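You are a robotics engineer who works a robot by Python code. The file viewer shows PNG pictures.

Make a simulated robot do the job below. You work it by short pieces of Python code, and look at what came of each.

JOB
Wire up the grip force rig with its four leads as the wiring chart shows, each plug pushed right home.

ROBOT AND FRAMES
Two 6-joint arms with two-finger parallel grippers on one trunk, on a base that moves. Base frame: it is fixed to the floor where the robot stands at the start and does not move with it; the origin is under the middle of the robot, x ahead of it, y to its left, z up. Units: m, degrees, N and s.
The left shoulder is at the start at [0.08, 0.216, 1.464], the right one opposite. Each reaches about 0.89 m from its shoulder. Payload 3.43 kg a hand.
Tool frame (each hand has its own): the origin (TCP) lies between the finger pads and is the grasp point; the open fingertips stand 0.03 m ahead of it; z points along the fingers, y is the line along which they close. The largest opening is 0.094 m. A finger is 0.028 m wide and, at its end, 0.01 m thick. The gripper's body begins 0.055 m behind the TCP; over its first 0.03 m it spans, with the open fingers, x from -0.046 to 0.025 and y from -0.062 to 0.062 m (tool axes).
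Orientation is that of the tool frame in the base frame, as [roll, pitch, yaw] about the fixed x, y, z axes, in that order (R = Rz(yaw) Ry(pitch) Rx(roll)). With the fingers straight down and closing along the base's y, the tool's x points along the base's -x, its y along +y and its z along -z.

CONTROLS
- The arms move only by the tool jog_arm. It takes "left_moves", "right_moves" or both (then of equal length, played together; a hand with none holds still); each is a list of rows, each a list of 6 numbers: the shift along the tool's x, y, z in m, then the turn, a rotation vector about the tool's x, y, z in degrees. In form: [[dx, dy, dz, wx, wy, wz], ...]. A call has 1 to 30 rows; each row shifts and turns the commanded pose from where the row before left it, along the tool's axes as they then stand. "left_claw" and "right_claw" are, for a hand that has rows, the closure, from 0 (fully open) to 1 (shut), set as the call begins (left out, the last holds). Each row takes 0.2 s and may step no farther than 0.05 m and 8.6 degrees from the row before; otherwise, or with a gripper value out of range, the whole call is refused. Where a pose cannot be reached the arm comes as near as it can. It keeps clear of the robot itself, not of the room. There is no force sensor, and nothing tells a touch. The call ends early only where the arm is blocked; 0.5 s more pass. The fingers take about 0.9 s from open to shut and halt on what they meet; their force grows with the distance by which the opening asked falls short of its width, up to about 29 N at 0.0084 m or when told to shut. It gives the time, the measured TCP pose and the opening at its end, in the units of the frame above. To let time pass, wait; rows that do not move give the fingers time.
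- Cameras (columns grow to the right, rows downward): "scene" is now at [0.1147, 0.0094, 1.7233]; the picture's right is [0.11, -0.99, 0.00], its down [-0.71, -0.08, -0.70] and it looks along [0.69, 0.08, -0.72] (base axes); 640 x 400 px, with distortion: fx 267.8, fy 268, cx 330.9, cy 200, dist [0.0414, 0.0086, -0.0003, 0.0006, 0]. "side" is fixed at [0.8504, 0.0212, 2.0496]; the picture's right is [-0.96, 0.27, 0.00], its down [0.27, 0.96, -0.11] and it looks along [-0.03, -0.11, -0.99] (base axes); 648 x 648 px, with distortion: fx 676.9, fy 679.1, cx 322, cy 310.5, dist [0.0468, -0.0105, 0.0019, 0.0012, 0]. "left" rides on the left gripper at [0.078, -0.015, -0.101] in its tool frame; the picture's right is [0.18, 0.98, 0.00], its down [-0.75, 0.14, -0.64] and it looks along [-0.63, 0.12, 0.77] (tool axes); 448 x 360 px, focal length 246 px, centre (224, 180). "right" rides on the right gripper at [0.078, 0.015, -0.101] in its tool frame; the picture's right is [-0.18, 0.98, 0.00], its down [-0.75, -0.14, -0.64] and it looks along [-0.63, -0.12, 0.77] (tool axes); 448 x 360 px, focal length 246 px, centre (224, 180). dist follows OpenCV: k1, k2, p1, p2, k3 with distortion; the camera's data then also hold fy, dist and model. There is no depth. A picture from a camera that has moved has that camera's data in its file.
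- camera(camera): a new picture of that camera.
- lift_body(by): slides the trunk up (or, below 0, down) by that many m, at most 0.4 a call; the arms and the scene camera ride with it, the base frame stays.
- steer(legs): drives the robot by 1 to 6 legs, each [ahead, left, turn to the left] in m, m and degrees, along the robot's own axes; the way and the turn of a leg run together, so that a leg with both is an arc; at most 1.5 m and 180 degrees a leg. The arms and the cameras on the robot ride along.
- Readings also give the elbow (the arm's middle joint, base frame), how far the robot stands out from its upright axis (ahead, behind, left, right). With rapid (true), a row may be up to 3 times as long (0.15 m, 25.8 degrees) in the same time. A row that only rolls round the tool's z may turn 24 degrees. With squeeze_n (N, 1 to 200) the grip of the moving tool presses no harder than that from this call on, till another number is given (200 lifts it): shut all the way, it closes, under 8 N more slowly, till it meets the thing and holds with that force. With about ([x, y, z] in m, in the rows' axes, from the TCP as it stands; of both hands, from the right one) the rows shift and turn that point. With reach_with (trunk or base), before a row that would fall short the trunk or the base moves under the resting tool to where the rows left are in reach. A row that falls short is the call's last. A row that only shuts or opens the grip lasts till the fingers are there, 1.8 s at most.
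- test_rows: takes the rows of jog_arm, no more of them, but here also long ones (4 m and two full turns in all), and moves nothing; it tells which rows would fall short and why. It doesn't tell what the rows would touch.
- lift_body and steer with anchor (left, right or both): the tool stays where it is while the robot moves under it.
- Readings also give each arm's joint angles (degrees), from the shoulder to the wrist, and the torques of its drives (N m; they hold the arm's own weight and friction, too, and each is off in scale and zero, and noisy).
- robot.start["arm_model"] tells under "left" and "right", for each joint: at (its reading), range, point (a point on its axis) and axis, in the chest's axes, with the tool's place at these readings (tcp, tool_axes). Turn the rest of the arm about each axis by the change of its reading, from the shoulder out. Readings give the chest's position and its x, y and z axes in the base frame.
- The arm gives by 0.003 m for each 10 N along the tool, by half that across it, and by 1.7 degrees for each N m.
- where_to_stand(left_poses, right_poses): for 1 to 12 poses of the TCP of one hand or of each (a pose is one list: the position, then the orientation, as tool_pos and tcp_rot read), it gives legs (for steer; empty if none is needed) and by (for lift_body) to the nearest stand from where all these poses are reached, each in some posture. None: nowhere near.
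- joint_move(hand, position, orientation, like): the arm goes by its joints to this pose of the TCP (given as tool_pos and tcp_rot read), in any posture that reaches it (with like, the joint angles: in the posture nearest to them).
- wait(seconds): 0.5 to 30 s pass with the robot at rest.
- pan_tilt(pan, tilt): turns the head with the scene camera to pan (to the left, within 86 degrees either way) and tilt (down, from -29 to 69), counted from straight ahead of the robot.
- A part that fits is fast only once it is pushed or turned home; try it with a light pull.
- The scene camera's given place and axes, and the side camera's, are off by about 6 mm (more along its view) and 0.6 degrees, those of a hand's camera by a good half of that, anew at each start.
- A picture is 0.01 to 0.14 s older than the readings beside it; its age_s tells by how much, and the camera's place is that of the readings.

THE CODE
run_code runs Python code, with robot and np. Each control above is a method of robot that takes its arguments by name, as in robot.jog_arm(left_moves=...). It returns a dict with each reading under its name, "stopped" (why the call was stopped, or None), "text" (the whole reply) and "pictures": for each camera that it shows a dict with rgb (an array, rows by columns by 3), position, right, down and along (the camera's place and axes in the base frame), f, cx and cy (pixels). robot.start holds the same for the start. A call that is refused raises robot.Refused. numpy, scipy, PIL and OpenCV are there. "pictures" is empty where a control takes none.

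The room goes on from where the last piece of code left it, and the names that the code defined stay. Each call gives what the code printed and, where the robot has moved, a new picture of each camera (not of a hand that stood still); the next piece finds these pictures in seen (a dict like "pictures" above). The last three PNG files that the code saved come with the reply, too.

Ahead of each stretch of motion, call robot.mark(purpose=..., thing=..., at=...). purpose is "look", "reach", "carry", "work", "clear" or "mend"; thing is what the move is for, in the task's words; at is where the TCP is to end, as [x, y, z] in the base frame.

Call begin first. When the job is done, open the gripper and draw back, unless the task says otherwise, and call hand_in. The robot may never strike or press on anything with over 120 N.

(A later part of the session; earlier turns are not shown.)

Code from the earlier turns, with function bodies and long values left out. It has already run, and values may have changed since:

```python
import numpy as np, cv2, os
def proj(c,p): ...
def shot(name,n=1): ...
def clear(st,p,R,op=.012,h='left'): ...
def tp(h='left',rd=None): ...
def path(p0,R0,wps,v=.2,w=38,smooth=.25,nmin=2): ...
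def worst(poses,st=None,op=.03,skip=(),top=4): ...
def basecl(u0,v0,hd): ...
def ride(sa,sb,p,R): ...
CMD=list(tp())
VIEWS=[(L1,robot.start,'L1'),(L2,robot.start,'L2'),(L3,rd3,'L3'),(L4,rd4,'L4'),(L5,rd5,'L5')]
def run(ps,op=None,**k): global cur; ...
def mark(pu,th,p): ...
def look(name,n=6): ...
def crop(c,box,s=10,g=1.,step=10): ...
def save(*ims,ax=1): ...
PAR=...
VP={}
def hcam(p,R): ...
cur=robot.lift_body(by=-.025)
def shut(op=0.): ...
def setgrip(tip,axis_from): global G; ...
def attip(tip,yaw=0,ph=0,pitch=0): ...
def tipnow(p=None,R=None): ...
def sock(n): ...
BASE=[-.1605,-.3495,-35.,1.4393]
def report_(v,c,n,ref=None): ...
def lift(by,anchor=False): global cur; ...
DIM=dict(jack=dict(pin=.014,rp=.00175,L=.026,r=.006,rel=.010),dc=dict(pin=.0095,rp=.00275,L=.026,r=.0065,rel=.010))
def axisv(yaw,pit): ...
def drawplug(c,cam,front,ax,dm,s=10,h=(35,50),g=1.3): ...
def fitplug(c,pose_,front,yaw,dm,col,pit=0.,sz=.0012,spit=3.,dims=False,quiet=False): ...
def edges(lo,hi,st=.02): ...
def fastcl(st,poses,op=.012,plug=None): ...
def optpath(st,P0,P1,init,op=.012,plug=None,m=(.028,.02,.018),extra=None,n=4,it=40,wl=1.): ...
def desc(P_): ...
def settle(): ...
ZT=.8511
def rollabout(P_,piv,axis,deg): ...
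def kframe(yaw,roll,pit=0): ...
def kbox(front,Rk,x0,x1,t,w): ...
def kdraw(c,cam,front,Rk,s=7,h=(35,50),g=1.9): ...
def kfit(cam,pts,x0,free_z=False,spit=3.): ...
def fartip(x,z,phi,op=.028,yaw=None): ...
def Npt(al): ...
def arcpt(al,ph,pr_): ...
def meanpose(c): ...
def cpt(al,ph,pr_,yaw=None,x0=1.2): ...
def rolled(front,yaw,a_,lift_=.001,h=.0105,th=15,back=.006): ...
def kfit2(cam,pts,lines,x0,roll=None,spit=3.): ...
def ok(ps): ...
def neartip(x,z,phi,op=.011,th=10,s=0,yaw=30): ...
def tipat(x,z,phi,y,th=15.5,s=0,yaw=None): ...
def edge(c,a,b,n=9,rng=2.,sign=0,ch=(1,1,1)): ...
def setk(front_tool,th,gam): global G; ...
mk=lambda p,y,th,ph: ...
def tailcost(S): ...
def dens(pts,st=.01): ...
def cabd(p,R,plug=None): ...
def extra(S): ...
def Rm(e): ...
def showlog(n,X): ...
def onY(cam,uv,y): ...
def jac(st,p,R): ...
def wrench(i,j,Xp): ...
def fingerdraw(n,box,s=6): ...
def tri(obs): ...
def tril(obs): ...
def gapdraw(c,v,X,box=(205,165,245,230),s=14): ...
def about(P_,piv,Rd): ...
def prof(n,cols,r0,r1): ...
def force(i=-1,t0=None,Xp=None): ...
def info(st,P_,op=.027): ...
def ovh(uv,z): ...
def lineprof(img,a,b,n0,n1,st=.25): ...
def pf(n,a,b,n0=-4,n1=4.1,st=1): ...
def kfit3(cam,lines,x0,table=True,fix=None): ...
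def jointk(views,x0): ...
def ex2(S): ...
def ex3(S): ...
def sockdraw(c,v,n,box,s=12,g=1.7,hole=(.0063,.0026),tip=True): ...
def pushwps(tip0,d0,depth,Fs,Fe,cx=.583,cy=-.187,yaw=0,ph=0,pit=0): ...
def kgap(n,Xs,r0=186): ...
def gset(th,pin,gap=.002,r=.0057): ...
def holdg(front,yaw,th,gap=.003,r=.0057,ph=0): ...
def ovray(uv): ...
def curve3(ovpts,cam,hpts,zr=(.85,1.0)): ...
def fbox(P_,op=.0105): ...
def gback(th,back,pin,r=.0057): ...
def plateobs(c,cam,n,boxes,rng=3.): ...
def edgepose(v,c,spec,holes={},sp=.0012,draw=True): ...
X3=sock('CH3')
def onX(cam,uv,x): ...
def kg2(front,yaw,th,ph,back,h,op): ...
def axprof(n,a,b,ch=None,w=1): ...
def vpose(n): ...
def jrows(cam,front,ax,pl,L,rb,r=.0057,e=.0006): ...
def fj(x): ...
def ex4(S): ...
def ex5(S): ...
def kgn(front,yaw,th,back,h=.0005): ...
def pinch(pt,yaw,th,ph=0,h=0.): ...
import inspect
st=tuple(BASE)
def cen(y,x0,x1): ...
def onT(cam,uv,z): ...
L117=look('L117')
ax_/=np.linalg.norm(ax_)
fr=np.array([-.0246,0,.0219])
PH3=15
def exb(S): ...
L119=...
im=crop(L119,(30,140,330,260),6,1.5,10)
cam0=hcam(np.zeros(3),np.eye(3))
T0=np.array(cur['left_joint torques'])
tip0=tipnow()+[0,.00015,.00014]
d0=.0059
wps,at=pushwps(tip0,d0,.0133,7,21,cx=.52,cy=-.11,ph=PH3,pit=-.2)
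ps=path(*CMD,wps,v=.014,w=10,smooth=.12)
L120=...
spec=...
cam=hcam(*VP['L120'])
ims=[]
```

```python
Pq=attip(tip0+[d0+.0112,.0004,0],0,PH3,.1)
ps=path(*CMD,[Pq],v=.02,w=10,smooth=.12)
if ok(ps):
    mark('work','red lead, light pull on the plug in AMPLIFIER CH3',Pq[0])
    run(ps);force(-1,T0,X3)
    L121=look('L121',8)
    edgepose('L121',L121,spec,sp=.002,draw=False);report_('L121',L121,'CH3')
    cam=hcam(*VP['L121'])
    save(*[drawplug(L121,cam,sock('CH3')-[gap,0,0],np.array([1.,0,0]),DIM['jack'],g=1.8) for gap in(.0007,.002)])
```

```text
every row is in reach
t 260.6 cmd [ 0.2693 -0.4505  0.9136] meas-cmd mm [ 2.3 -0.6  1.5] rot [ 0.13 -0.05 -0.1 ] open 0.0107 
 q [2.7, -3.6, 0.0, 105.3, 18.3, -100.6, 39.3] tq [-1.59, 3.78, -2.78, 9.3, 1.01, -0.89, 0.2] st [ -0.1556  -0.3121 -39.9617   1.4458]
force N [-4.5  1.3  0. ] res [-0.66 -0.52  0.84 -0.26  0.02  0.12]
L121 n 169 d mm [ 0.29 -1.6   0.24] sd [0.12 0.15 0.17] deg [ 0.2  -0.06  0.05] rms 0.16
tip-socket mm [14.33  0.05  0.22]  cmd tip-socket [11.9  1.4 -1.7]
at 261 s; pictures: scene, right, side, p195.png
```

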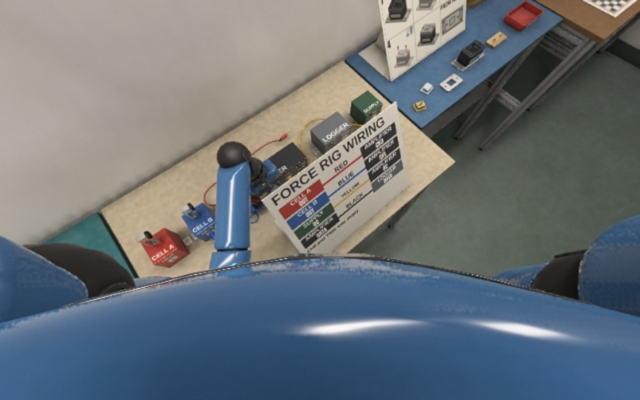

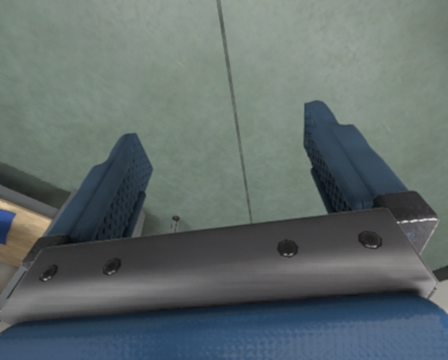

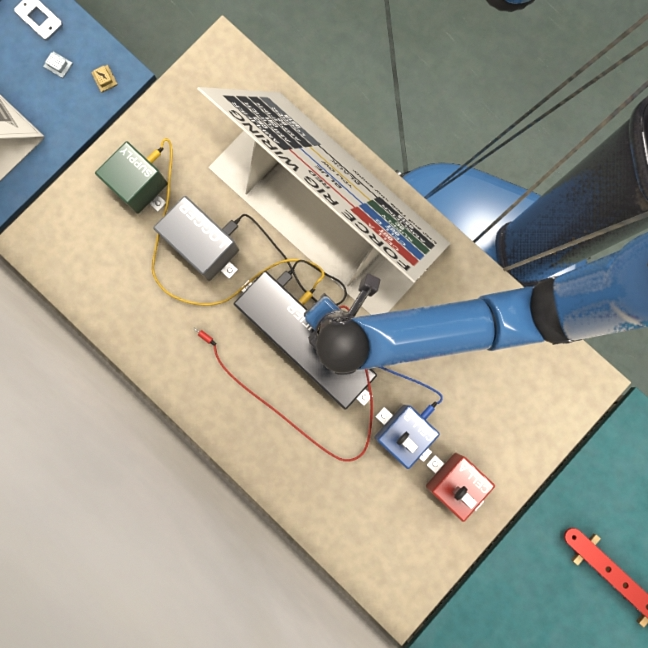

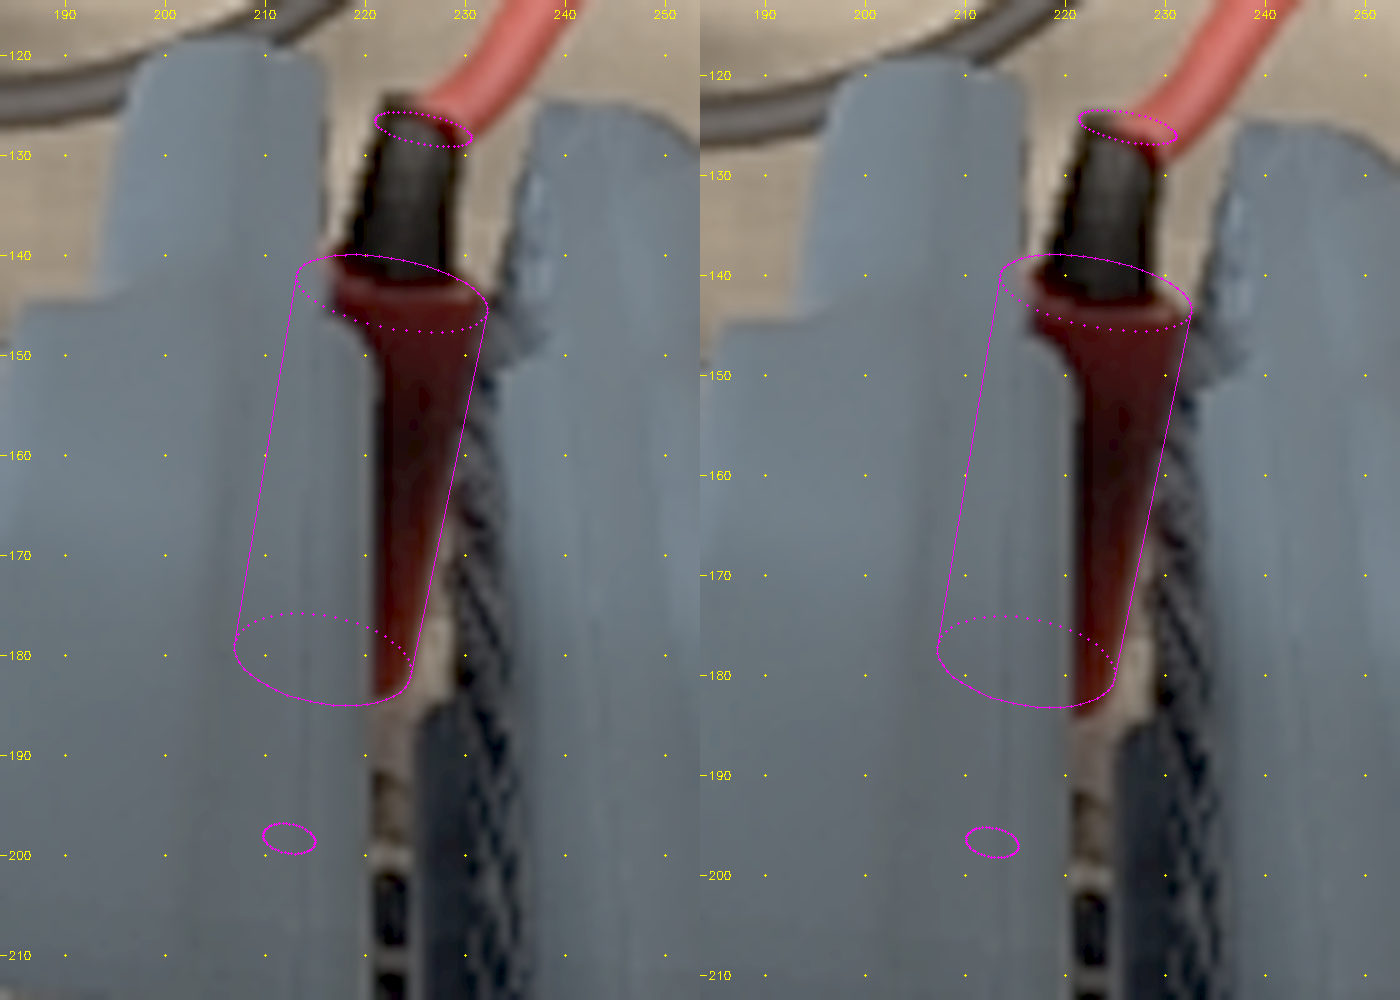

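```python
mark('clear','red lead, plug in AMPLIFIER CH3',CMD[0])
shut(.024)
L122=look('L122',8)
spec={'DC':[(112,150,130,176),(128,167,160,182),(155,150,162,176)],'DATA':[(40,146,104,162),(90,136,106,156)],'CH2':[(296,185,320,216)]}
edgepose('L122',L122,spec,sp=.002,draw=False)
cam=hcam(*VP['L122'])
ims=[drawplug(L122,cam,sock('CH3')-[gap,0,0],np.array([1.,0,0]),DIM['jack'],g=1.8,s=8) for gap in(.001,)]
ims.append(drawplug(L122,cam,sock('CH1')-[.001,0,0],np.array([1.,0,0]),DIM['jack'],g=1.8,s=8))
P111=VP.get('L111');print(P111 is not None)
ims.append(crop(L111,(185,105,255,205),8,1.8))
save(*ims)
```

```text
t 261.5 cmd [ 0.2693 -0.4505  0.9136] meas-cmd mm [-2.3 -0.1  1.4] rot [ 0.13 -0.15 -0.1 ] open 0.0244 
 q [2.6, -3.9, 0.0, 105.6, 18.3, -100.5, 39.4] tq [-0.94, 6.35, -2.09, 10.11, 0.56, -0.09, 0.26] st [ -0.158   -0.3121 -39.9673   1.4447]
L122 n 148 d mm [-0.82 -0.62  0.38] sd [0.13 0.15 0.2 ] deg [ 0.12 -0.11  0.  ] rms 0.17
False
Traceback (most recent call last):
  File "code308", line 10, in <module>
    ims.append(crop(L111,(185,105,255,205),8,1.8))
                    ^^^^
NameError: name 'L111' is not defined
at 261 s; pictures: scene, left, side
```

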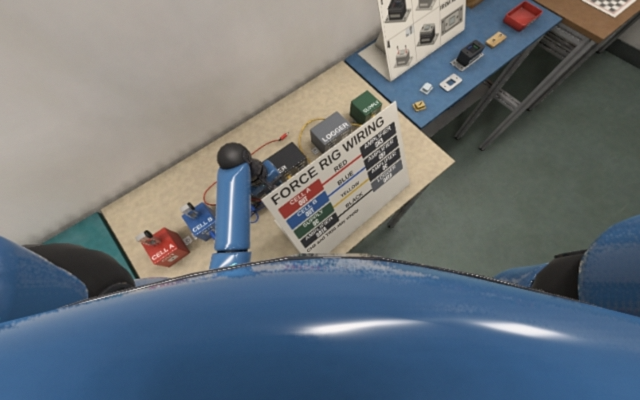

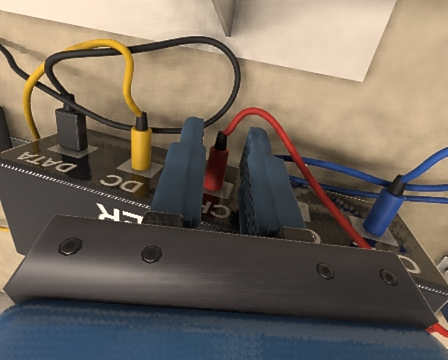

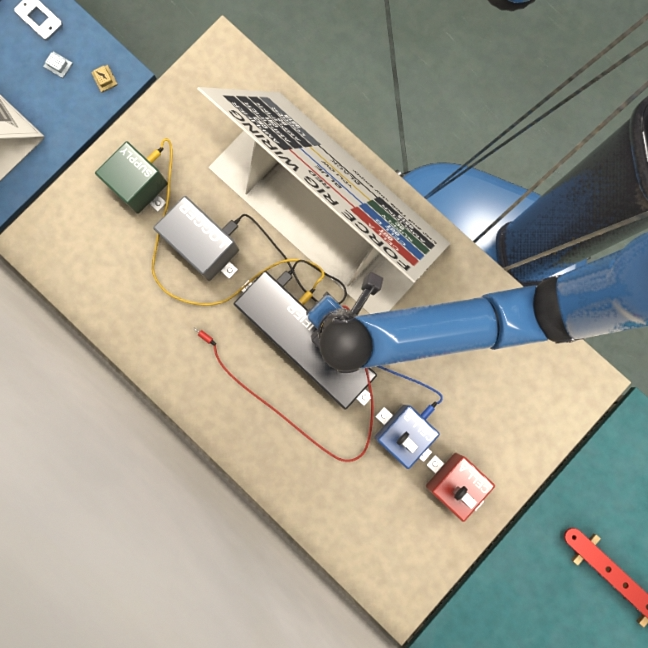

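```python
L111=[v for v in VIEWS if v[2]=='L111'][0][0]
ims.append(crop(L111,(185,105,255,205),8,1.8))
save(*ims)
```

```text
at 261 s; pictures: p196.png
```

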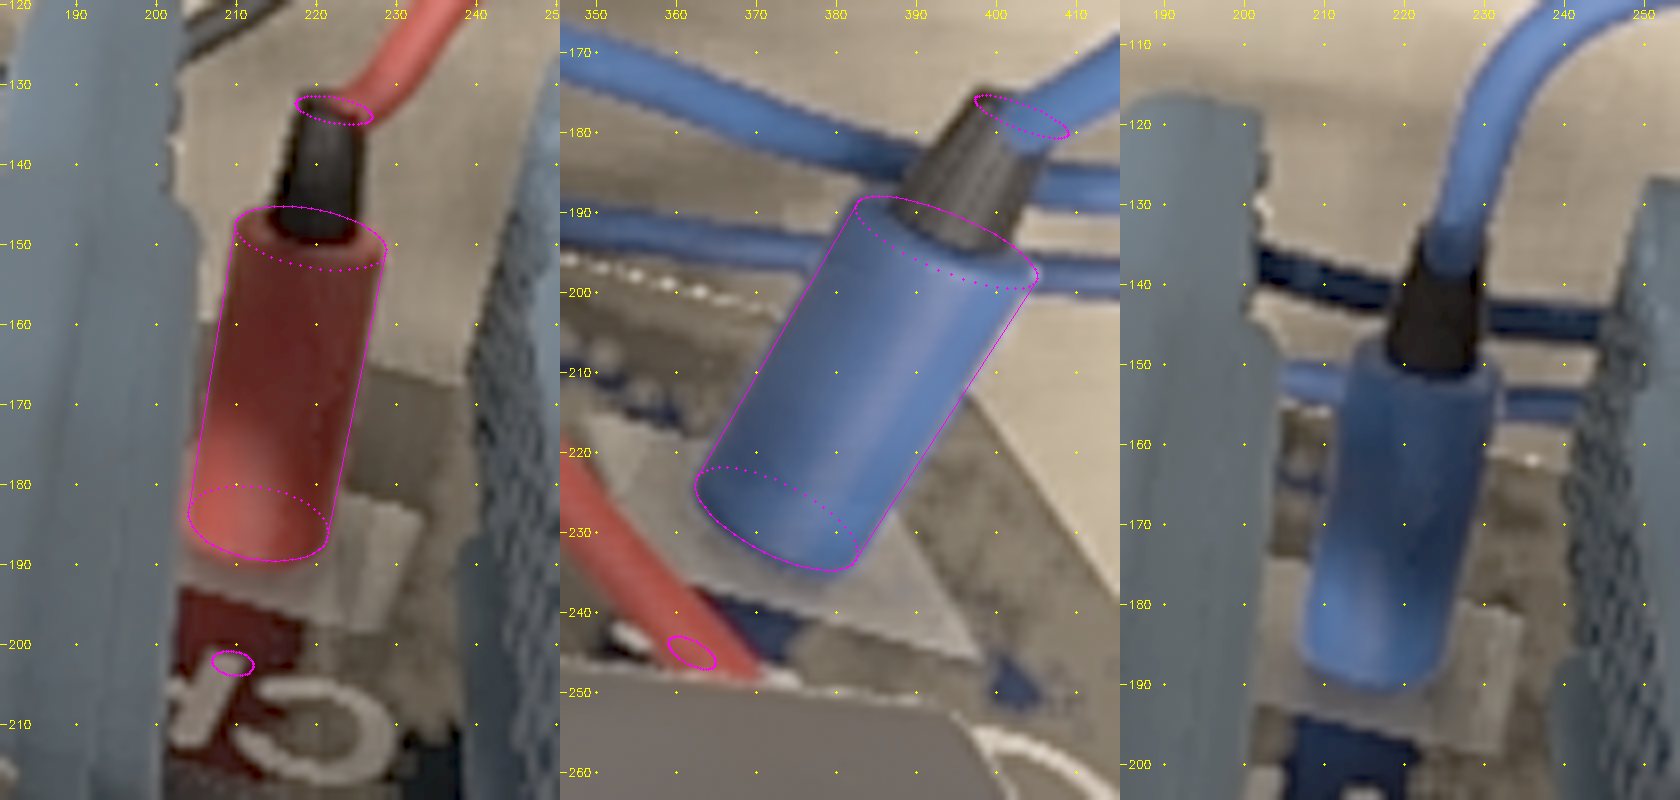

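```python
D29=shot('side',8)
save(crop(D29,(185,315,245,375),s=14,g=1.4,step=10))
f1=ovh((199,332.3),ZT+.006);yw1=-80.3
for th in(-6,-3,0,3):
    for ph in(0,4,8):
        P=kg2(f1,yw1,th,ph,.006 if th<0 else .009,.0005,.021);print(th,ph,info(st,P,.021))
```

```text
-6 0 D 0.650 q [ -3.  33.  49.   4. -77. -38.] body 0.248 self True [(0.0142, 'upper', 'chart'), (0.0185, 'body', 'box')]
-6 4 D 0.658 q [ -1.  36.  44.   7. -78. -40.] body 0.261 self True [(0.0249, 'body', 'box'), (0.0267, 'upper', 'chart')]
-6 8 D 0.666 q [ -0.  39.  39.  10. -78. -42.] body 0.277 self True [(0.0315, 'body', 'box'), (0.0433, 'finger', 'box')]
-3 0 D 0.657 q [ -3.  36.  45.   2. -78. -37.] body 0.257 self True [(0.0198, 'body', 'box'), (0.0207, 'upper', 'chart')]
-3 4 D 0.665 q [ -2.  39.  40.   5. -79. -39.] body 0.271 self True [(0.0266, 'body', 'box'), (0.0368, 'upper', 'chart')]
-3 8 D 0.673 q [ -1.  42.  33.   8. -78. -41.] body 0.288 self True [(0.0335, 'body', 'box'), (0.0438, 'finger', 'box')]
0 0 D 0.663 q [ -4.  38.  41.   0. -79. -36.] body 0.264 self True [(0.0208, 'body', 'box'), (0.0287, 'upper', 'chart')]
0 4 D 0.671 q [ -3.  41.  35.   3. -79. -38.] body 0.280 self True [(0.0279, 'body', 'box'), (0.0418, 'finger', 'box')]
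0 8 D 0.679 q [ -2.  46.  26.   6. -77. -41.] body 0.299 self True [(0.035, 'body', 'box'), (0.0437, 'finger', 'box')]
3 0 D 0.671 q [ -5.  41.  35.  -2. -79. -35.] body 0.276 self True [(0.0224, 'body', 'box'), (0.0403, 'finger', 'box')]
3 4 D 0.679 q [ -4.  46.  27.   1. -77. -37.] body 0.294 self True [(0.0296, 'body', 'box'), (0.0422, 'finger', 'box')]
3 8 D 0.687 q [ -2.  53.  12.   5. -73. -40.] body 0.321 self True [(0.0368, 'body', 'box'), (0.0442, 'finger', 'box')]
at 261 s; pictures: p197.png
```

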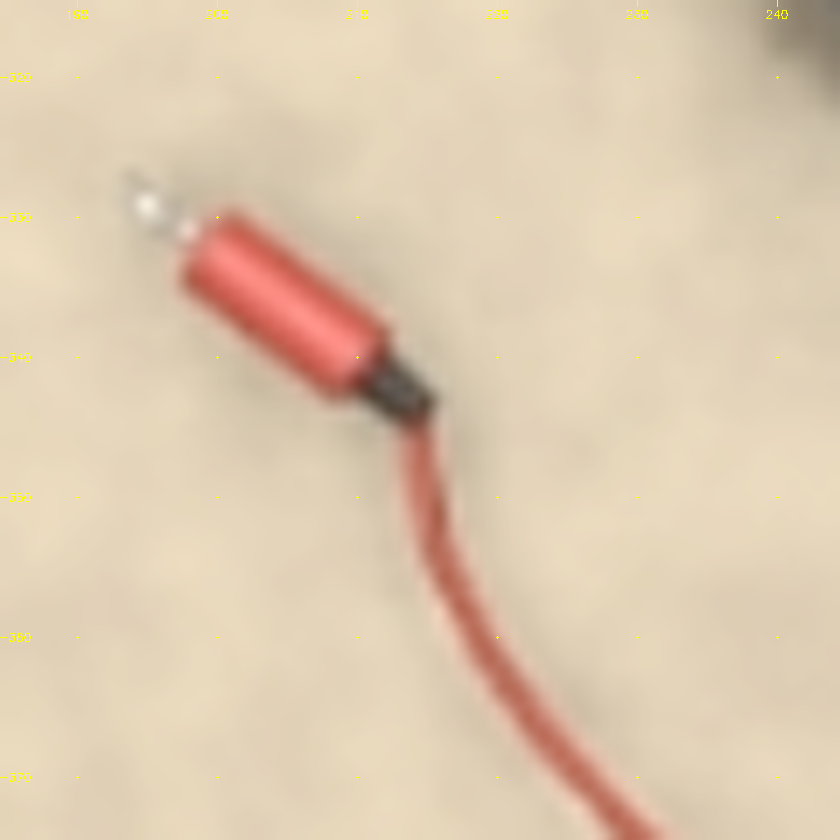

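```python
XA=sock('A');print(XA)
def gripfor(th,back):
    Pg=kgn(f1,yw1,th,back,.0005);fr=(np.r_[f1[:2],ZT+.0057]-Pg[0])@Pg[1];ax_=axisv(yw1,0)@Pg[1];setgrip(fr+.0137*ax_,fr);return fr
stands=[tuple(BASE),(-.161,-.349,-35,1.445),(-.16,-.36,-30,1.445),(-.18,-.33,-40,1.445),(-.19,-.315,-40,1.445),(-.18,-.35,-40,1.445),(-.17,-.40,-25,1.445),(-.16,-.40,-15,1.445)]
for th,back in((-6,.006),(-2,.008),(2,.009)):
    print('th',th,gripfor(th,back))
    for s_ in stands:
        best=None
        for ph in(-10,0,5,10,15,20,25,30):
            Ps=[attip(XA+[d,0,0],0,ph,0) for d in(-.015,.014)];a,h,f,D,q,bc=fastcl(s_,Ps,.0107)
            sc=min((bc.min()-.083)/.01,(113+q[:,4].min())/3,(138-q[:,2].max())/3,(a.min()-.005)/.01,(h.min()-.003)/.01)
            if best is None or sc>best[0]:best=(round(sc,2),ph,a.min().round(3),h.min().round(3),bc.min().round(3),q[0].round(0))
        print('  ',np.round(s_,3),np.round(basecl(*s_[:3]),3),best)
```

```text
[ 0.2917 -0.1027  0.8901]
th -6 [-0.0202 -0.      0.0284]
   [ -0.156  -0.311 -39.956   1.446] [0.026 0.03  0.002] (np.float64(-0.68), 30, np.float64(0.114), np.float64(0.023), np.float64(0.079), array([  90.,  -13.,  111.,   26., -115.,  -41.]))
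   [ -0.161  -0.349 -35.      1.445] [0.058 0.036 0.009] (np.float64(0.02), 25, np.float64(0.11), np.float64(0.017), np.float64(0.092), array([  83.,  -11.,  111.,   23., -113.,  -40.]))
   [ -0.16   -0.36  -30.      1.445] [0.061 0.037 0.012] (np.float64(0.3), 25, np.float64(0.111), np.float64(0.017), np.float64(0.097), array([  76.,  -11.,  110.,   23., -112.,  -38.]))
   [ -0.18   -0.33  -40.      1.445] [0.054 0.053 0.026] (np.float64(0.19), 25, np.float64(0.111), np.float64(0.017), np.float64(0.096), array([  87.,  -11.,  110.,   23., -112.,  -39.]))
   [ -0.19   -0.315 -40.      1.445] [0.044 0.063 0.036] (np.float64(0.67), 25, np.float64(0.111), np.float64(0.017), np.float64(0.093), array([  83.,  -11.,  111.,   24., -111.,  -35.]))
   [ -0.18   -0.35  -40.      1.445] [0.072 0.053 0.026] (np.float64(0.79), 20, np.float64(0.107), np.float64(0.012), np.float64(0.098), array([  87.,  -10.,  111.,   19., -111.,  -40.]))
   [ -0.17   -0.4   -25.      1.445] [0.092 0.05  0.026] (np.float64(0.87), 20, np.float64(0.107), np.float64(0.012), np.float64(0.118), array([  69.,   -7.,  108.,   20., -110.,  -37.]))
   [ -0.16   -0.4   -15.      1.445] [0.074 0.05  0.029] (np.float64(1.0), 25, np.float64(0.112), np.float64(0.017), np.float64(0.127), array([  55.,   -6.,  105.,   24., -110.,  -32.]))
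th -2 [-0.0221  0.      0.0261]
   [ -0.156  -0.311 -39.956   1.446] [0.026 0.03  0.002] (np.float64(-0.74), 25, np.float64(0.103), np.float64(0.013), np.float64(0.076), array([  85.,  -14.,  113.,   21., -115.,  -39.]))
   [ -0.161  -0.349 -35.      1.445] [0.058 0.036 0.009] (np.float64(0.14), 20, np.float64(0.099), np.float64(0.007), np.float64(0.09), array([  78.,  -12.,  113.,   17., -113.,  -38.]))
   [ -0.16   -0.36  -30.      1.445] [0.061 0.037 0.012] (np.float64(0.33), 20, np.float64(0.1), np.float64(0.007), np.float64(0.096), array([  71.,  -11.,  112.,   18., -112.,  -36.]))
   [ -0.18   -0.33  -40.      1.445] [0.054 0.053 0.026] (np.float64(0.25), 20, np.float64(0.1), np.float64(0.007), np.float64(0.094), array([  82.,  -11.,  112.,   17., -112.,  -37.]))
   [ -0.19   -0.315 -40.      1.445] [0.044 0.063 0.036] (np.float64(0.41), 20, np.float64(0.1), np.float64(0.007), np.float64(0.092), array([  78.,  -11.,  112.,   18., -111.,  -33.]))
   [ -0.18   -0.35  -40.      1.445] [0.072 0.053 0.026] (np.float64(0.32), 15, np.float64(0.097), np.float64(0.006), np.float64(0.095), array([  82.,  -11.,  113.,   13., -110.,  -38.]))
   [ -0.17   -0.4   -25.      1.445] [0.092 0.05  0.026] (np.float64(0.32), 0, np.float64(0.095), np.float64(0.006), np.float64(0.091), array([  55.,  -13.,  116.,    1., -102.,  -29.]))
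   [ -0.16   -0.4   -15.      1.445] [0.074 0.05  0.029] (np.float64(0.41), 20, np.float64(0.1), np.float64(0.007), np.float64(0.127), array([  51.,   -5.,  107.,   19., -111.,  -30.]))
th 2 [-0.0228  0.      0.0245]
   [ -0.156  -0.311 -39.956   1.446] [0.026 0.03  0.002] (np.float64(-0.77), 20, np.float64(0.092), np.float64(0.003), np.float64(0.075), array([  80.,  -14.,  114.,   15., -114.,  -36.]))
   [ -0.161  -0.349 -35.      1.445] [0.058 0.036 0.009] (np.float64(-0.27), 15, np.float64(0.09), np.float64(0.0), np.float64(0.09), array([  73.,  -12.,  114.,   11., -113.,  -35.]))
   [ -0.16   -0.36  -30.      1.445] [0.061 0.037 0.012] (np.float64(-0.27), 15, np.float64(0.09), np.float64(0.0), np.float64(0.097), array([  66.,  -11.,  113.,   12., -112.,  -33.]))
   [ -0.18   -0.33  -40.      1.445] [0.054 0.053 0.026] (np.float64(-0.27), 15, np.float64(0.09), np.float64(0.0), np.float64(0.095), array([  77.,  -11.,  113.,   12., -112.,  -34.]))
   [ -0.19   -0.315 -40.      1.445] [0.044 0.063 0.036] (np.float64(-0.27), 15, np.float64(0.09), np.float64(0.0), np.float64(0.095), array([  74.,  -11.,  113.,   12., -112.,  -30.]))
   [ -0.18   -0.35  -40.      1.445] [0.072 0.053 0.026] (np.float64(-0.27), 15, np.float64(0.09), np.float64(0.0), np.float64(0.107), array([  80.,   -9.,  111.,   11., -113.,  -37.]))
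   [ -0.17   -0.4   -25.      1.445] [0.092 0.05  0.026] (np.float64(-0.27), 15, np.float64(0.09), np.float64(0.0), np.float64(0.128), array([  62.,   -5.,  108.,   12., -113.,  -34.]))
   [ -0.16   -0.4   -15.      1.445] [0.074 0.05  0.029] (np.float64(-0.19), 20, np.float64(0.093), np.float64(0.003), np.float64(0.137), array([  49.,   -3.,  105.,   17., -114.,  -30.]))
at 261 s; pictures: none, as the robot has not moved
```

```python
gripfor(-6,.006);Pg=kgn(f1,yw1,-6,.006,.0003)
def evalA(s_):
    best=None
    for ph in(10,15,20,25,30):
        Ps=[attip(XA+[d,0,0],0,ph,0) for d in(-.012,.014)];a,h,f,D,q,bc=fastcl(s_,Ps,.0107)
        sc=min((bc.min()-.083)/.01,(113+q[:,4].min())/3,(138-q[:,2].max())/3,(h.min()-.003)/.01,(105-q[:,0].max())/5)
        if best is None or sc>best[0]:best=(round(float(sc),2),ph,float(h.min().round(3)),float(bc.min().round(3)),q[0].round(0).tolist())
    return best
for s3 in [tuple(BASE[:3]),(-.17,-.315,-40),(-.175,-.32,-40),(-.18,-.33,-40),(-.165,-.33,-40),(-.16,-.335,-35),(-.16,-.32,-32),(-.165,-.33,-30)]:
    for z in(1.445,1.46,1.475,1.49,1.505):
        s_=(*s3,z);a,h,f,D,q,bc=fastcl(s_,[Pg,(Pg[0]+[0,0,.025],Pg[1])],.021)
        print(np.round(s_,3),np.round(basecl(*s3),3),'pick arm',a.round(3),'D %.3f'%D.max(),evalA(s_))
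```

```text
[ -0.156  -0.311 -39.956   1.445] [0.026 0.03  0.002] pick arm [0.013 0.01 ] D 0.648 (-0.67, 30, 0.023, 0.081, [89.0, -13.0, 111.0, 26.0, -115.0, -40.0])
[ -0.156  -0.311 -39.956   1.46 ] [0.026 0.03  0.002] pick arm [0.028 0.023] D 0.656 (-0.23, 30, 0.023, 0.081, [89.0, -13.0, 108.0, 26.0, -113.0, -42.0])
[ -0.156  -0.311 -39.956   1.475] [0.026 0.03  0.002] pick arm [0.043 0.037] D 0.665 (-0.16, 30, 0.023, 0.081, [89.0, -13.0, 105.0, 25.0, -110.0, -43.0])
[ -0.156  -0.311 -39.956   1.49 ] [0.026 0.03  0.002] pick arm [0.06  0.048] D 0.674 (-0.01, 30, 0.023, 0.083, [89.0, -13.0, 102.0, 25.0, -108.0, -44.0])
[ -0.156  -0.311 -39.956   1.505] [0.026 0.03  0.002] pick arm [0.092 0.063] D 0.683 (0.21, 30, 0.023, 0.085, [89.0, -12.0, 99.0, 25.0, -105.0, -45.0])
[ -0.17   -0.315 -40.      1.445] [0.036 0.043 0.016] pick arm [0.014 0.01 ] D 0.654 (-0.27, 25, 0.017, 0.08, [86.0, -13.0, 112.0, 23.0, -112.0, -38.0])
[ -0.17   -0.315 -40.      1.46 ] [0.036 0.043 0.016] pick arm [0.032 0.024] D 0.662 (0.28, 30, 0.023, 0.093, [88.0, -11.0, 106.0, 26.0, -112.0, -40.0])
[ -0.17   -0.315 -40.      1.475] [0.036 0.043 0.016] pick arm [0.046 0.037] D 0.671 (1.06, 30, 0.023, 0.094, [88.0, -11.0, 103.0, 26.0, -110.0, -41.0])
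[ -0.17   -0.315 -40.      1.49 ] [0.036 0.043 0.016] pick arm [0.069 0.051] D 0.680 (1.2, 30, 0.023, 0.095, [88.0, -11.0, 101.0, 25.0, -107.0, -43.0])
[ -0.17   -0.315 -40.      1.505] [0.036 0.043 0.016] pick arm [0.103 0.07 ] D 0.689 (1.41, 30, 0.023, 0.097, [88.0, -10.0, 98.0, 25.0, -105.0, -44.0])
[ -0.175  -0.32  -40.      1.445] [0.043 0.048 0.021] pick arm [0.012 0.008] D 0.654 (0.38, 25, 0.017, 0.087, [86.0, -12.0, 111.0, 23.0, -112.0, -38.0])
[ -0.175  -0.32  -40.      1.46 ] [0.043 0.048 0.021] pick arm [0.03  0.023] D 0.663 (0.4, 25, 0.017, 0.087, [86.0, -12.0, 109.0, 23.0, -109.0, -39.0])
[ -0.175  -0.32  -40.      1.475] [0.043 0.048 0.021] pick arm [0.045 0.036] D 0.671 (1.06, 30, 0.023, 0.101, [88.0, -10.0, 102.0, 26.0, -110.0, -41.0])
[ -0.175  -0.32  -40.      1.49 ] [0.043 0.048 0.021] pick arm [0.069 0.05 ] D 0.680 (1.87, 30, 0.023, 0.102, [88.0, -10.0, 100.0, 25.0, -107.0, -42.0])
[ -0.175  -0.32  -40.      1.505] [0.043 0.048 0.021] pick arm [0.102 0.069] D 0.689 (2.0, 30, 0.023, 0.104, [88.0, -9.0, 97.0, 25.0, -105.0, -44.0])
[ -0.18   -0.33  -40.      1.445] [0.054 0.053 0.026] pick arm [0.006 0.002] D 0.652 (0.26, 20, 0.012, 0.086, [84.0, -12.0, 113.0, 20.0, -109.0, -37.0])
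[ -0.18  -0.33 -40.     1.46] [0.054 0.053 0.026] pick arm [0.025 0.017] D 0.660 (1.07, 25, 0.017, 0.098, [86.0, -10.0, 107.0, 23.0, -110.0, -39.0])
[ -0.18   -0.33  -40.      1.475] [0.054 0.053 0.026] pick arm [0.039 0.031] D 0.669 (1.35, 25, 0.017, 0.098, [86.0, -10.0, 104.0, 23.0, -107.0, -41.0])
[ -0.18  -0.33 -40.     1.49] [0.054 0.053 0.026] pick arm [0.061 0.045] D 0.678 (1.76, 30, 0.023, 0.113, [89.0, -8.0, 98.0, 25.0, -108.0, -43.0])
[ -0.18   -0.33  -40.      1.505] [0.054 0.053 0.026] pick arm [0.1   0.063] D 0.687 (2.0, 30, 0.023, 0.115, [89.0, -8.0, 95.0, 25.0, -105.0, -44.0])
[ -0.165  -0.33  -40.      1.445] [0.047 0.038 0.011] pick arm [ 0.    -0.002] D 0.643 (0.01, 25, 0.017, 0.088, [88.0, -12.0, 111.0, 23.0, -113.0, -41.0])
[ -0.165  -0.33  -40.      1.46 ] [0.047 0.038 0.011] pick arm [0.015 0.011] D 0.651 (0.44, 25, 0.017, 0.087, [88.0, -12.0, 109.0, 22.0, -110.0, -42.0])
[ -0.165  -0.33  -40.      1.475] [0.047 0.038 0.011] pick arm [0.033 0.026] D 0.660 (0.67, 30, 0.023, 0.102, [91.0, -10.0, 102.0, 25.0, -111.0, -44.0])
[ -0.165  -0.33  -40.      1.49 ] [0.047 0.038 0.011] pick arm [0.047 0.038] D 0.669 (1.48, 30, 0.023, 0.103, [91.0, -9.0, 99.0, 25.0, -109.0, -45.0])
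[ -0.165  -0.33  -40.      1.505] [0.047 0.038 0.011] pick arm [0.069 0.052] D 0.678 (2.0, 30, 0.023, 0.105, [91.0, -9.0, 96.0, 24.0, -106.0, -46.0])
[ -0.16   -0.335 -35.      1.445] [0.045 0.035 0.008] pick arm [0.012 0.008] D 0.653 (0.04, 25, 0.017, 0.083, [81.0, -13.0, 112.0, 23.0, -112.0, -38.0])
[ -0.16   -0.335 -35.      1.46 ] [0.045 0.035 0.008] pick arm [0.029 0.022] D 0.661 (0.22, 30, 0.023, 0.096, [83.0, -11.0, 106.0, 26.0, -112.0, -40.0])
[ -0.16   -0.335 -35.      1.475] [0.045 0.035 0.008] pick arm [0.044 0.036] D 0.670 (1.03, 30, 0.023, 0.097, [83.0, -10.0, 103.0, 26.0, -110.0, -42.0])
[ -0.16   -0.335 -35.      1.49 ] [0.045 0.035 0.008] pick arm [0.065 0.049] D 0.678 (1.49, 30, 0.023, 0.098, [83.0, -10.0, 100.0, 25.0, -108.0, -43.0])
[ -0.16   -0.335 -35.      1.505] [0.045 0.035 0.008] pick arm [0.103 0.067] D 0.687 (1.7, 30, 0.023, 0.1, [83.0, -10.0, 97.0, 25.0, -105.0, -44.0])
[ -0.16   -0.32  -32.      1.445] [0.025 0.036 0.01 ] pick arm [0.04  0.031] D 0.671 (0.1, 30, 0.023, 0.084, [76.0, -13.0, 110.0, 28.0, -112.0, -35.0])
[ -0.16  -0.32 -32.     1.46] [0.025 0.036 0.01 ] pick arm [0.058 0.044] D 0.679 (0.11, 30, 0.023, 0.084, [76.0, -13.0, 108.0, 27.0, -110.0, -36.0])
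[ -0.16   -0.32  -32.      1.475] [0.025 0.036 0.01 ] pick arm [0.092 0.06 ] D 0.687 (0.18, 30, 0.023, 0.085, [76.0, -12.0, 105.0, 27.0, -108.0, -37.0])
[ -0.16  -0.32 -32.     1.49] [0.025 0.036 0.01 ] pick arm [0.097 0.087] D 0.696 (0.32, 30, 0.023, 0.086, [76.0, -12.0, 102.0, 27.0, -105.0, -39.0])
[ -0.16   -0.32  -32.      1.505] [0.025 0.036 0.01 ] pick arm [0.102 0.113] D 0.705 (0.53, 30, 0.023, 0.088, [76.0, -12.0, 99.0, 26.0, -103.0, -40.0])
[ -0.165  -0.33  -30.      1.445] [0.033 0.042 0.017] pick arm [0.043 0.034] D 0.675 (0.25, 30, 0.023, 0.094, [73.0, -11.0, 109.0, 28.0, -112.0, -34.0])
[ -0.165  -0.33  -30.      1.46 ] [0.033 0.042 0.017] pick arm [0.072 0.046] D 0.683 (1.04, 30, 0.023, 0.094, [73.0, -11.0, 106.0, 28.0, -110.0, -35.0])
[ -0.165  -0.33  -30.      1.475] [0.033 0.042 0.017] pick arm [0.089 0.066] D 0.691 (1.17, 30, 0.023, 0.095, [73.0, -11.0, 103.0, 27.0, -107.0, -37.0])
[ -0.165  -0.33  -30.      1.49 ] [0.033 0.042 0.017] pick arm [0.095 0.106] D 0.700 (1.31, 30, 0.023, 0.096, [73.0, -11.0, 101.0, 27.0, -105.0, -38.0])
[ -0.165  -0.33  -30.      1.505] [0.033 0.042 0.017] pick arm [0.1   0.111] D 0.709 (1.51, 30, 0.023, 0.098, [73.0, -10.0, 98.0, 26.0, -103.0, -39.0])
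at 261 s; pictures: none, as the robot has not moved
```

```python
cam=hcam(*VP['L122'])
px=[(224,134),(232,122),(245,113),(258,111),(272,116),(288,133),(305,160),(330,200),(365,247)]
for zs in ([.89,.89,.89,.891,.892,.895,.901,.91,.922],[.89,.891,.893,.896,.9,.906,.914,.922,.93]):
    RCB=np.array([onT(cam,uv,z) for uv,z in zip(px,zs)]);print(RCB.round(3).tolist())
print([ovh(p,z).round(3) for p,z in(((367,370),.93),((371,388),.92),((372,410),.9),((371,435),.87),((362,453),.855),((347,460),.853))])
RCB=np.vstack([np.linspace(a,b,4) for a,b in zip(RCB[:-1],RCB[1:])])[4:]
def fpts(p,R,op=.0244):
    F=np.vstack([edges((-.014,op/2,-.02),(.014,op/2+.01,.03),.008)]);F=np.vstack([F,F*[1,-1,1]]);return p+F@R.T
def cd(p,R,op=.0244): return np.sqrt(((fpts(p,R,op)[:,None]-RCB[None])**2).sum(2)).min()-.002
print('now',cd(*CMD))
P0=(CMD[0].copy(),CMD[1].copy());Pr=(P0[0]-P0[1][:,2]*.02+[-.002,0,0],P0[1]);print(desc(Pr),info(st,Pr,.0244),cd(*Pr))
Pw=mk((.385,-.47,.99),-45,-4,10);print(info(st,Pw,.0244))
init=[mk((.272,-.44,.975),-12,12,22),mk((.32,-.45,.99),-28,4,18)]
Wr=optpath(st,Pr,Pw,init,op=.0244,m=(.03,.02,.012),extra=lambda S:300*sum(max(0,min(.012,.005+.002*i)-cd(*s))**2 for i,s in enumerate(S[:8])))
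ps=path(*CMD,[Pr]+Wr+[Pw],v=.15,w=32);worst(ps,op=.0244)
for p in ps:print(desc(p),round(cd(*p),3))
```

```text
[[0.256, -0.458, 0.89], [0.248, -0.454, 0.89], [0.241, -0.448, 0.89], [0.238, -0.442, 0.891], [0.239, -0.434, 0.892], [0.245, -0.423, 0.895], [0.255, -0.412, 0.901], [0.269, -0.395, 0.91], [0.283, -0.375, 0.922]]
[[0.256, -0.458, 0.89], [0.247, -0.454, 0.891], [0.24, -0.448, 0.893], [0.237, -0.441, 0.896], [0.237, -0.434, 0.9], [0.242, -0.425, 0.906], [0.25, -0.414, 0.914], [0.263, -0.399, 0.922], [0.277, -0.379, 0.93]]
[array([ 0.298, -0.346,  0.93 ]), array([ 0.315, -0.321,  0.92 ]), array([ 0.34 , -0.294,  0.9  ]), array([ 0.371, -0.265,  0.87 ]), array([ 0.404, -0.254,  0.855]), array([ 0.431, -0.265,  0.853])]
now 0.00842720414561014
([0.271, -0.445, 0.933], 'yaw -0 th 10 ph 15') D 0.458 q [   3.   -4.  109.   19. -104.   40.] body 0.126 self True [(0.0052, 'finger', 'box'), (0.0248, 'cam', 'chart')] 0.009724190911790742
D 0.499 q [   6.   14.   99.   11. -110.   -7.] body 0.178 self True [(0.0311, 'finger', 'box'), (0.0469, 'fore', 'chart')]
cost 0.0760 arm 0.037 hand 0.019 finger 0.008 D 0.499 q6 -110 body 0.126
n 11 Dmax 0.499 qmin [   3.   -4.   99.   11. -111.   -7.] qmax [   7.   14.  111.   27. -102.   39.]
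   [('finger', 'box', 0.0046, 0), ('cam', 'chart', 0.0198, 2), ('cam', 'gusset', 0.0258, 0), ('body', 'box', 0.0272, 0)]
([0.27, -0.449, 0.92], 'yaw -0 th 10 ph 15') 0.007
([0.271, -0.45, 0.94], 'yaw -2 th 11 ph 17') 0.013
([0.272, -0.458, 0.962], 'yaw -5 th 12 ph 21') 0.03
([0.28, -0.464, 0.975], 'yaw -10 th 11 ph 24') 0.046
([0.295, -0.467, 0.98], 'yaw -16 th 6 ph 23') 0.057
([0.312, -0.47, 0.982], 'yaw -22 th 1 ph 22') 0.071
([0.33, -0.471, 0.984], 'yaw -28 th -2 ph 20') 0.085
([0.348, -0.471, 0.986], 'yaw -34 th -3 ph 17') 0.1
([0.367, -0.471, 0.988], 'yaw -40 th -4 ph 13') 0.115
([0.381, -0.47, 0.99], 'yaw -44 th -4 ph 11') 0.127
([0.385, -0.47, 0.99], 'yaw -45 th -4 ph 10') 0.13
at 261 s; pictures: none, as the robot has not moved
```

```python
Pw=mk((.43,-.51,.975),-60,-6,7);print(info(st,Pw,.0244))
init=[mk((.275,-.46,.975),-8,12,23),mk((.345,-.475,.987),-32,-2,18)]
Wr=optpath(st,Pr,Pw,init,op=.0244,m=(.03,.02,.014),extra=lambda S:300*sum(max(0,min(.012,.005+.002*i)-cd(*s))**2 for i,s in enumerate(S[:8])))
ps=path(*CMD,[Pr]+Wr+[Pw],v=.15,w=32);worst(ps,op=.0244)
for p in ps:print(desc(p),round(cd(*p),3))
s2=(-.180,-.335,-40,1.472)
for t in(0,.5,1):
    s_=tuple(np.array([*BASE[:3],1.472])*(1-t)+np.array(s2)*t);P=ride(tuple(BASE),s_,*Pw);print(desc(P),info(s_,P,.0244))
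print('right hand',tp('right')[0])
```

```text
D 0.557 q [   5.   22.   84.    9. -103.  -22.] body 0.213 self True [(0.0355, 'finger', 'box'), (0.0382, 'upper', 'chart')]
cost 0.1158 arm 0.037 hand 0.019 finger 0.009 D 0.557 q6 -109 body 0.126
n 14 Dmax 0.557 qmin [   3.   -4.   84.    9. -110.  -22.] qmax [   5.   22.  109.   30. -102.   39.]
   [('finger', 'box', 0.0045, 0), ('cam', 'chart', 0.0191, 2), ('cam', 'gusset', 0.0253, 0), ('body', 'box', 0.0264, 0)]
([0.27, -0.45, 0.92], 'yaw -0 th 10 ph 15') 0.007
([0.27, -0.451, 0.936], 'yaw -2 th 11 ph 17') 0.012
([0.27, -0.46, 0.953], 'yaw -5 th 12 ph 20') 0.025
([0.271, -0.471, 0.968], 'yaw -9 th 12 ph 24') 0.043
([0.278, -0.48, 0.978], 'yaw -14 th 11 ph 26') 0.055
([0.294, -0.486, 0.981], 'yaw -21 th 8 ph 26') 0.065
([0.313, -0.492, 0.982], 'yaw -27 th 4 ph 25') 0.08
([0.333, -0.497, 0.983], 'yaw -34 th 0 ph 23') 0.098
([0.352, -0.501, 0.982], 'yaw -40 th -2 ph 20') 0.116
([0.372, -0.503, 0.981], 'yaw -45 th -4 ph 17') 0.129
([0.392, -0.506, 0.979], 'yaw -50 th -5 ph 14') 0.143
([0.411, -0.508, 0.977], 'yaw -55 th -6 ph 10') 0.157
([0.426, -0.509, 0.975], 'yaw -59 th -6 ph 8') 0.169
([0.43, -0.51, 0.975], 'yaw -60 th -6 ph 7') 0.173
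([0.43, -0.51, 1.001], 'yaw -60 th -6 ph 7') D 0.557 q [   5.   22.   84.    9. -103.  -22.] body 0.213 self True [(0.0416, 'fore', 'chart'), (0.0445, 'upper', 'chart')]
([0.418, -0.522, 1.001], 'yaw -60 th -6 ph 7') D 0.557 q [   5.   22.   84.    9. -103.  -22.] body 0.213 self True [(0.0249, 'fore', 'chart'), (0.0335, 'upper', 'chart')]
([0.406, -0.535, 1.001], 'yaw -60 th -6 ph 7') D 0.557 q [   5.   22.   84.    9. -103.  -22.] body 0.213 self True [(0.0085, 'fore', 'chart'), (0.0247, 'upper', 'chart')]
right hand [-0.4497 -0.8532  0.9482]
at 261 s; pictures: none, as the robot has not moved
```

```python
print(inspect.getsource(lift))
Pw=mk((.44,-.53,.95),-67,-6,5);print(info(st,Pw,.0244))
init=[mk((.272,-.47,.975),-10,12,24),mk((.36,-.495,.985),-40,-2,18)]
Wr=optpath(st,Pr,Pw,init,op=.0244,m=(.028,.021,.016),extra=lambda S:300*sum(max(0,min(.012,.005+.002*i)-cd(*s))**2 for i,s in enumerate(S[:8])))
ps=path(*CMD,[Pr]+Wr+[Pw],v=.15,w=32);worst(ps,op=.0244)
a,h,f,D,q,bc=fastcl(st,ps,.0244)
print(a.round(3),h.round(3),f.round(3),[round(cd(*p),3) for p in ps[:4]])
if a.min()>.02 and h.min()>.016 and f[3:].min()>.009 and ok(ps):
    mark('reach','red lead, plug for CELL A',Pw[0])
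    run(ps)
    lift(.027)
```

```text
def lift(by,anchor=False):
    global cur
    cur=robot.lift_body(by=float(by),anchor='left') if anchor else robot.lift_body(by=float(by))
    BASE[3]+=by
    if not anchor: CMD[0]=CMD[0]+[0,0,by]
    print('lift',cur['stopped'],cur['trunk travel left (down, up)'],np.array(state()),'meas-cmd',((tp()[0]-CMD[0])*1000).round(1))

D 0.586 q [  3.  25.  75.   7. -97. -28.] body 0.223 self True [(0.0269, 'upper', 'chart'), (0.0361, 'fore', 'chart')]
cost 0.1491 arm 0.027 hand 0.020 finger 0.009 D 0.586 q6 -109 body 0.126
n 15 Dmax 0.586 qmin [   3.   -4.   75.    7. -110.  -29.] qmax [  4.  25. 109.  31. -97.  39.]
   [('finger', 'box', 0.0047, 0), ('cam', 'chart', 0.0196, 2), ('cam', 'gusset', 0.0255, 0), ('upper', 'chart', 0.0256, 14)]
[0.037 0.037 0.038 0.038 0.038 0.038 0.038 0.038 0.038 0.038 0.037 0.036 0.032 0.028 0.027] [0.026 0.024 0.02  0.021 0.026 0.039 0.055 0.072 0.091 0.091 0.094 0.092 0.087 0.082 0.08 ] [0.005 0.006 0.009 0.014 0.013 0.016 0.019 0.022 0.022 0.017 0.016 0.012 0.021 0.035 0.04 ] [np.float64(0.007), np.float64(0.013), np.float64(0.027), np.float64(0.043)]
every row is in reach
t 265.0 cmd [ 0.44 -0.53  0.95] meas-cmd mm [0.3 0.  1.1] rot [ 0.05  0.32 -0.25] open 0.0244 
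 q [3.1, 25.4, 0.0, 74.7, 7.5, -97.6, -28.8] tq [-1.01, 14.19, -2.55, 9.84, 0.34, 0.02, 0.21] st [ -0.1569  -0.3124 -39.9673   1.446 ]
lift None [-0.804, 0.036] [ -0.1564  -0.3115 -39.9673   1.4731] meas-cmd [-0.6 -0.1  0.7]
at 266 s; pictures: scene, right, left, side
```

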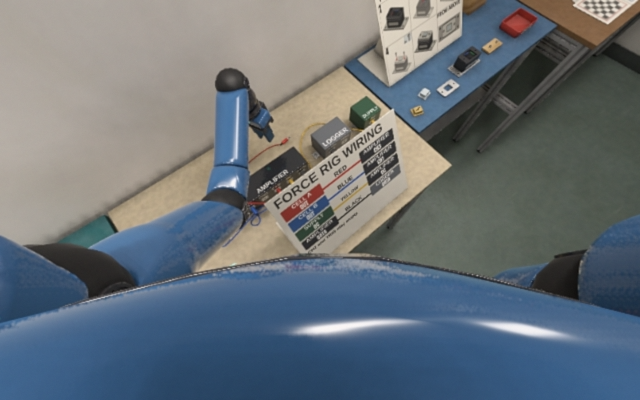

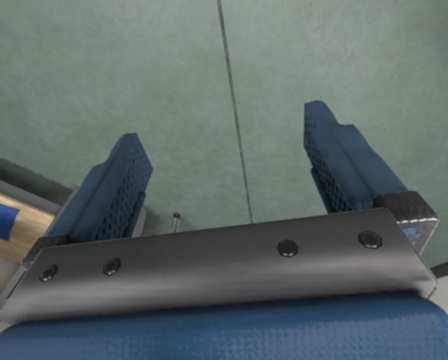

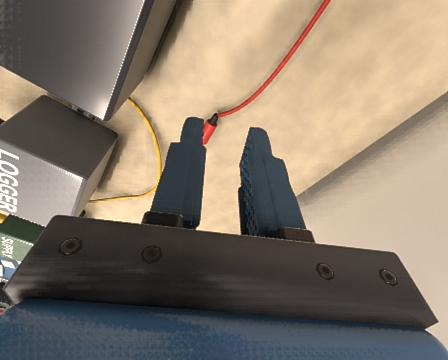

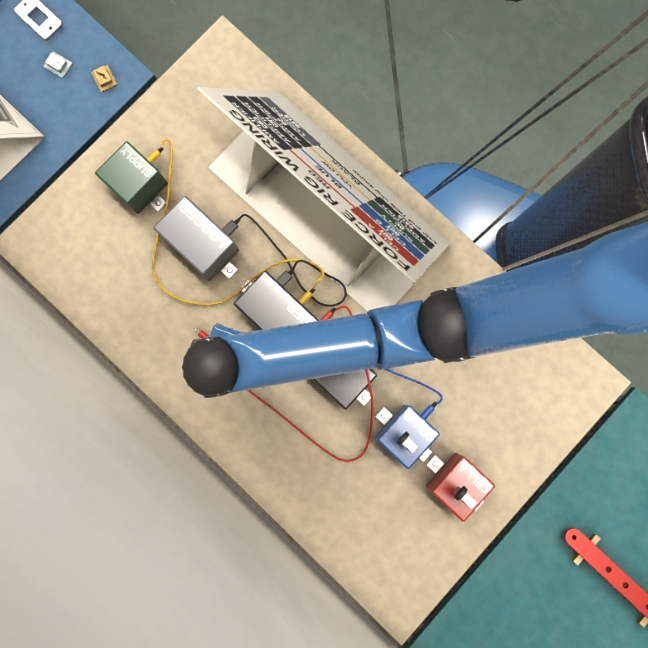

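```python
st=tuple(BASE)
Pg=kgn(f1,yw1,-6,.006,.0003);Ph=(Pg[0]-Pg[1][:,2]*.022,Pg[1])
ps=path(*CMD,[(Ph[0]+[0,.008,.016],Ph[1]),Ph],v=.1,w=25);worst(ps,op=.024)
if ok(ps):
    mark('reach','red lead, plug for CELL A',Ph[0])
    run(ps)
    L123=look('L123',8);pm=meanpose(L123)
    r_a=fitplug(L123,pm,np.r_[f1[:2],ZT+.0057],yw1,DIM['jack'],'red',sz=.0001,spit=.05)
    r_b=fitplug(L123,pm,np.r_[f1[:2],ZT+.0057],yw1,DIM['jack'],'red',sz=.0004,spit=10)
    save(crop(L123,(160,70,300,200),s=9,g=1.3,step=10))
```

```text
n 7 Dmax 0.649 qmin [ -2.  25.  49.   4. -96. -39.] qmax [  3.  33.  74.   7. -77. -29.]
   [('finger', 'table', 0.0222, 6), ('upper', 'chart', 0.0293, 3), ('fore', 'chart', 0.0298, 3), ('body', 'box', 0.0337, 6)]
every row is in reach
t 267.8 cmd [ 0.4433 -0.5813  0.9046] meas-cmd mm [-0.5  1.5 -0.1] rot [-0.07  0.39  0.16] open 0.0244 
 q [-2.3, 33.0, 0.0, 48.9, 4.1, -77.6, -38.6] tq [-0.33, 15.16, -2.42, 10.65, 0.23, 0.08, 0.24] st [ -0.1563  -0.3114 -39.9673   1.4731]
front [ 0.4474 -0.6047  0.8571] yaw,pitch [-84.07  -0.  ] L,r [25.11  5.72] sd z 0.10 pitch 0.05 n 104 rms 0.09
front [ 0.4474 -0.6046  0.8572] yaw,pitch [-84.09  -0.14] L,r [25.11  5.72] sd z 0.54 pitch 1.13 n 104 rms 0.09
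at 268 s; pictures: scene, left, side, p198.png
```

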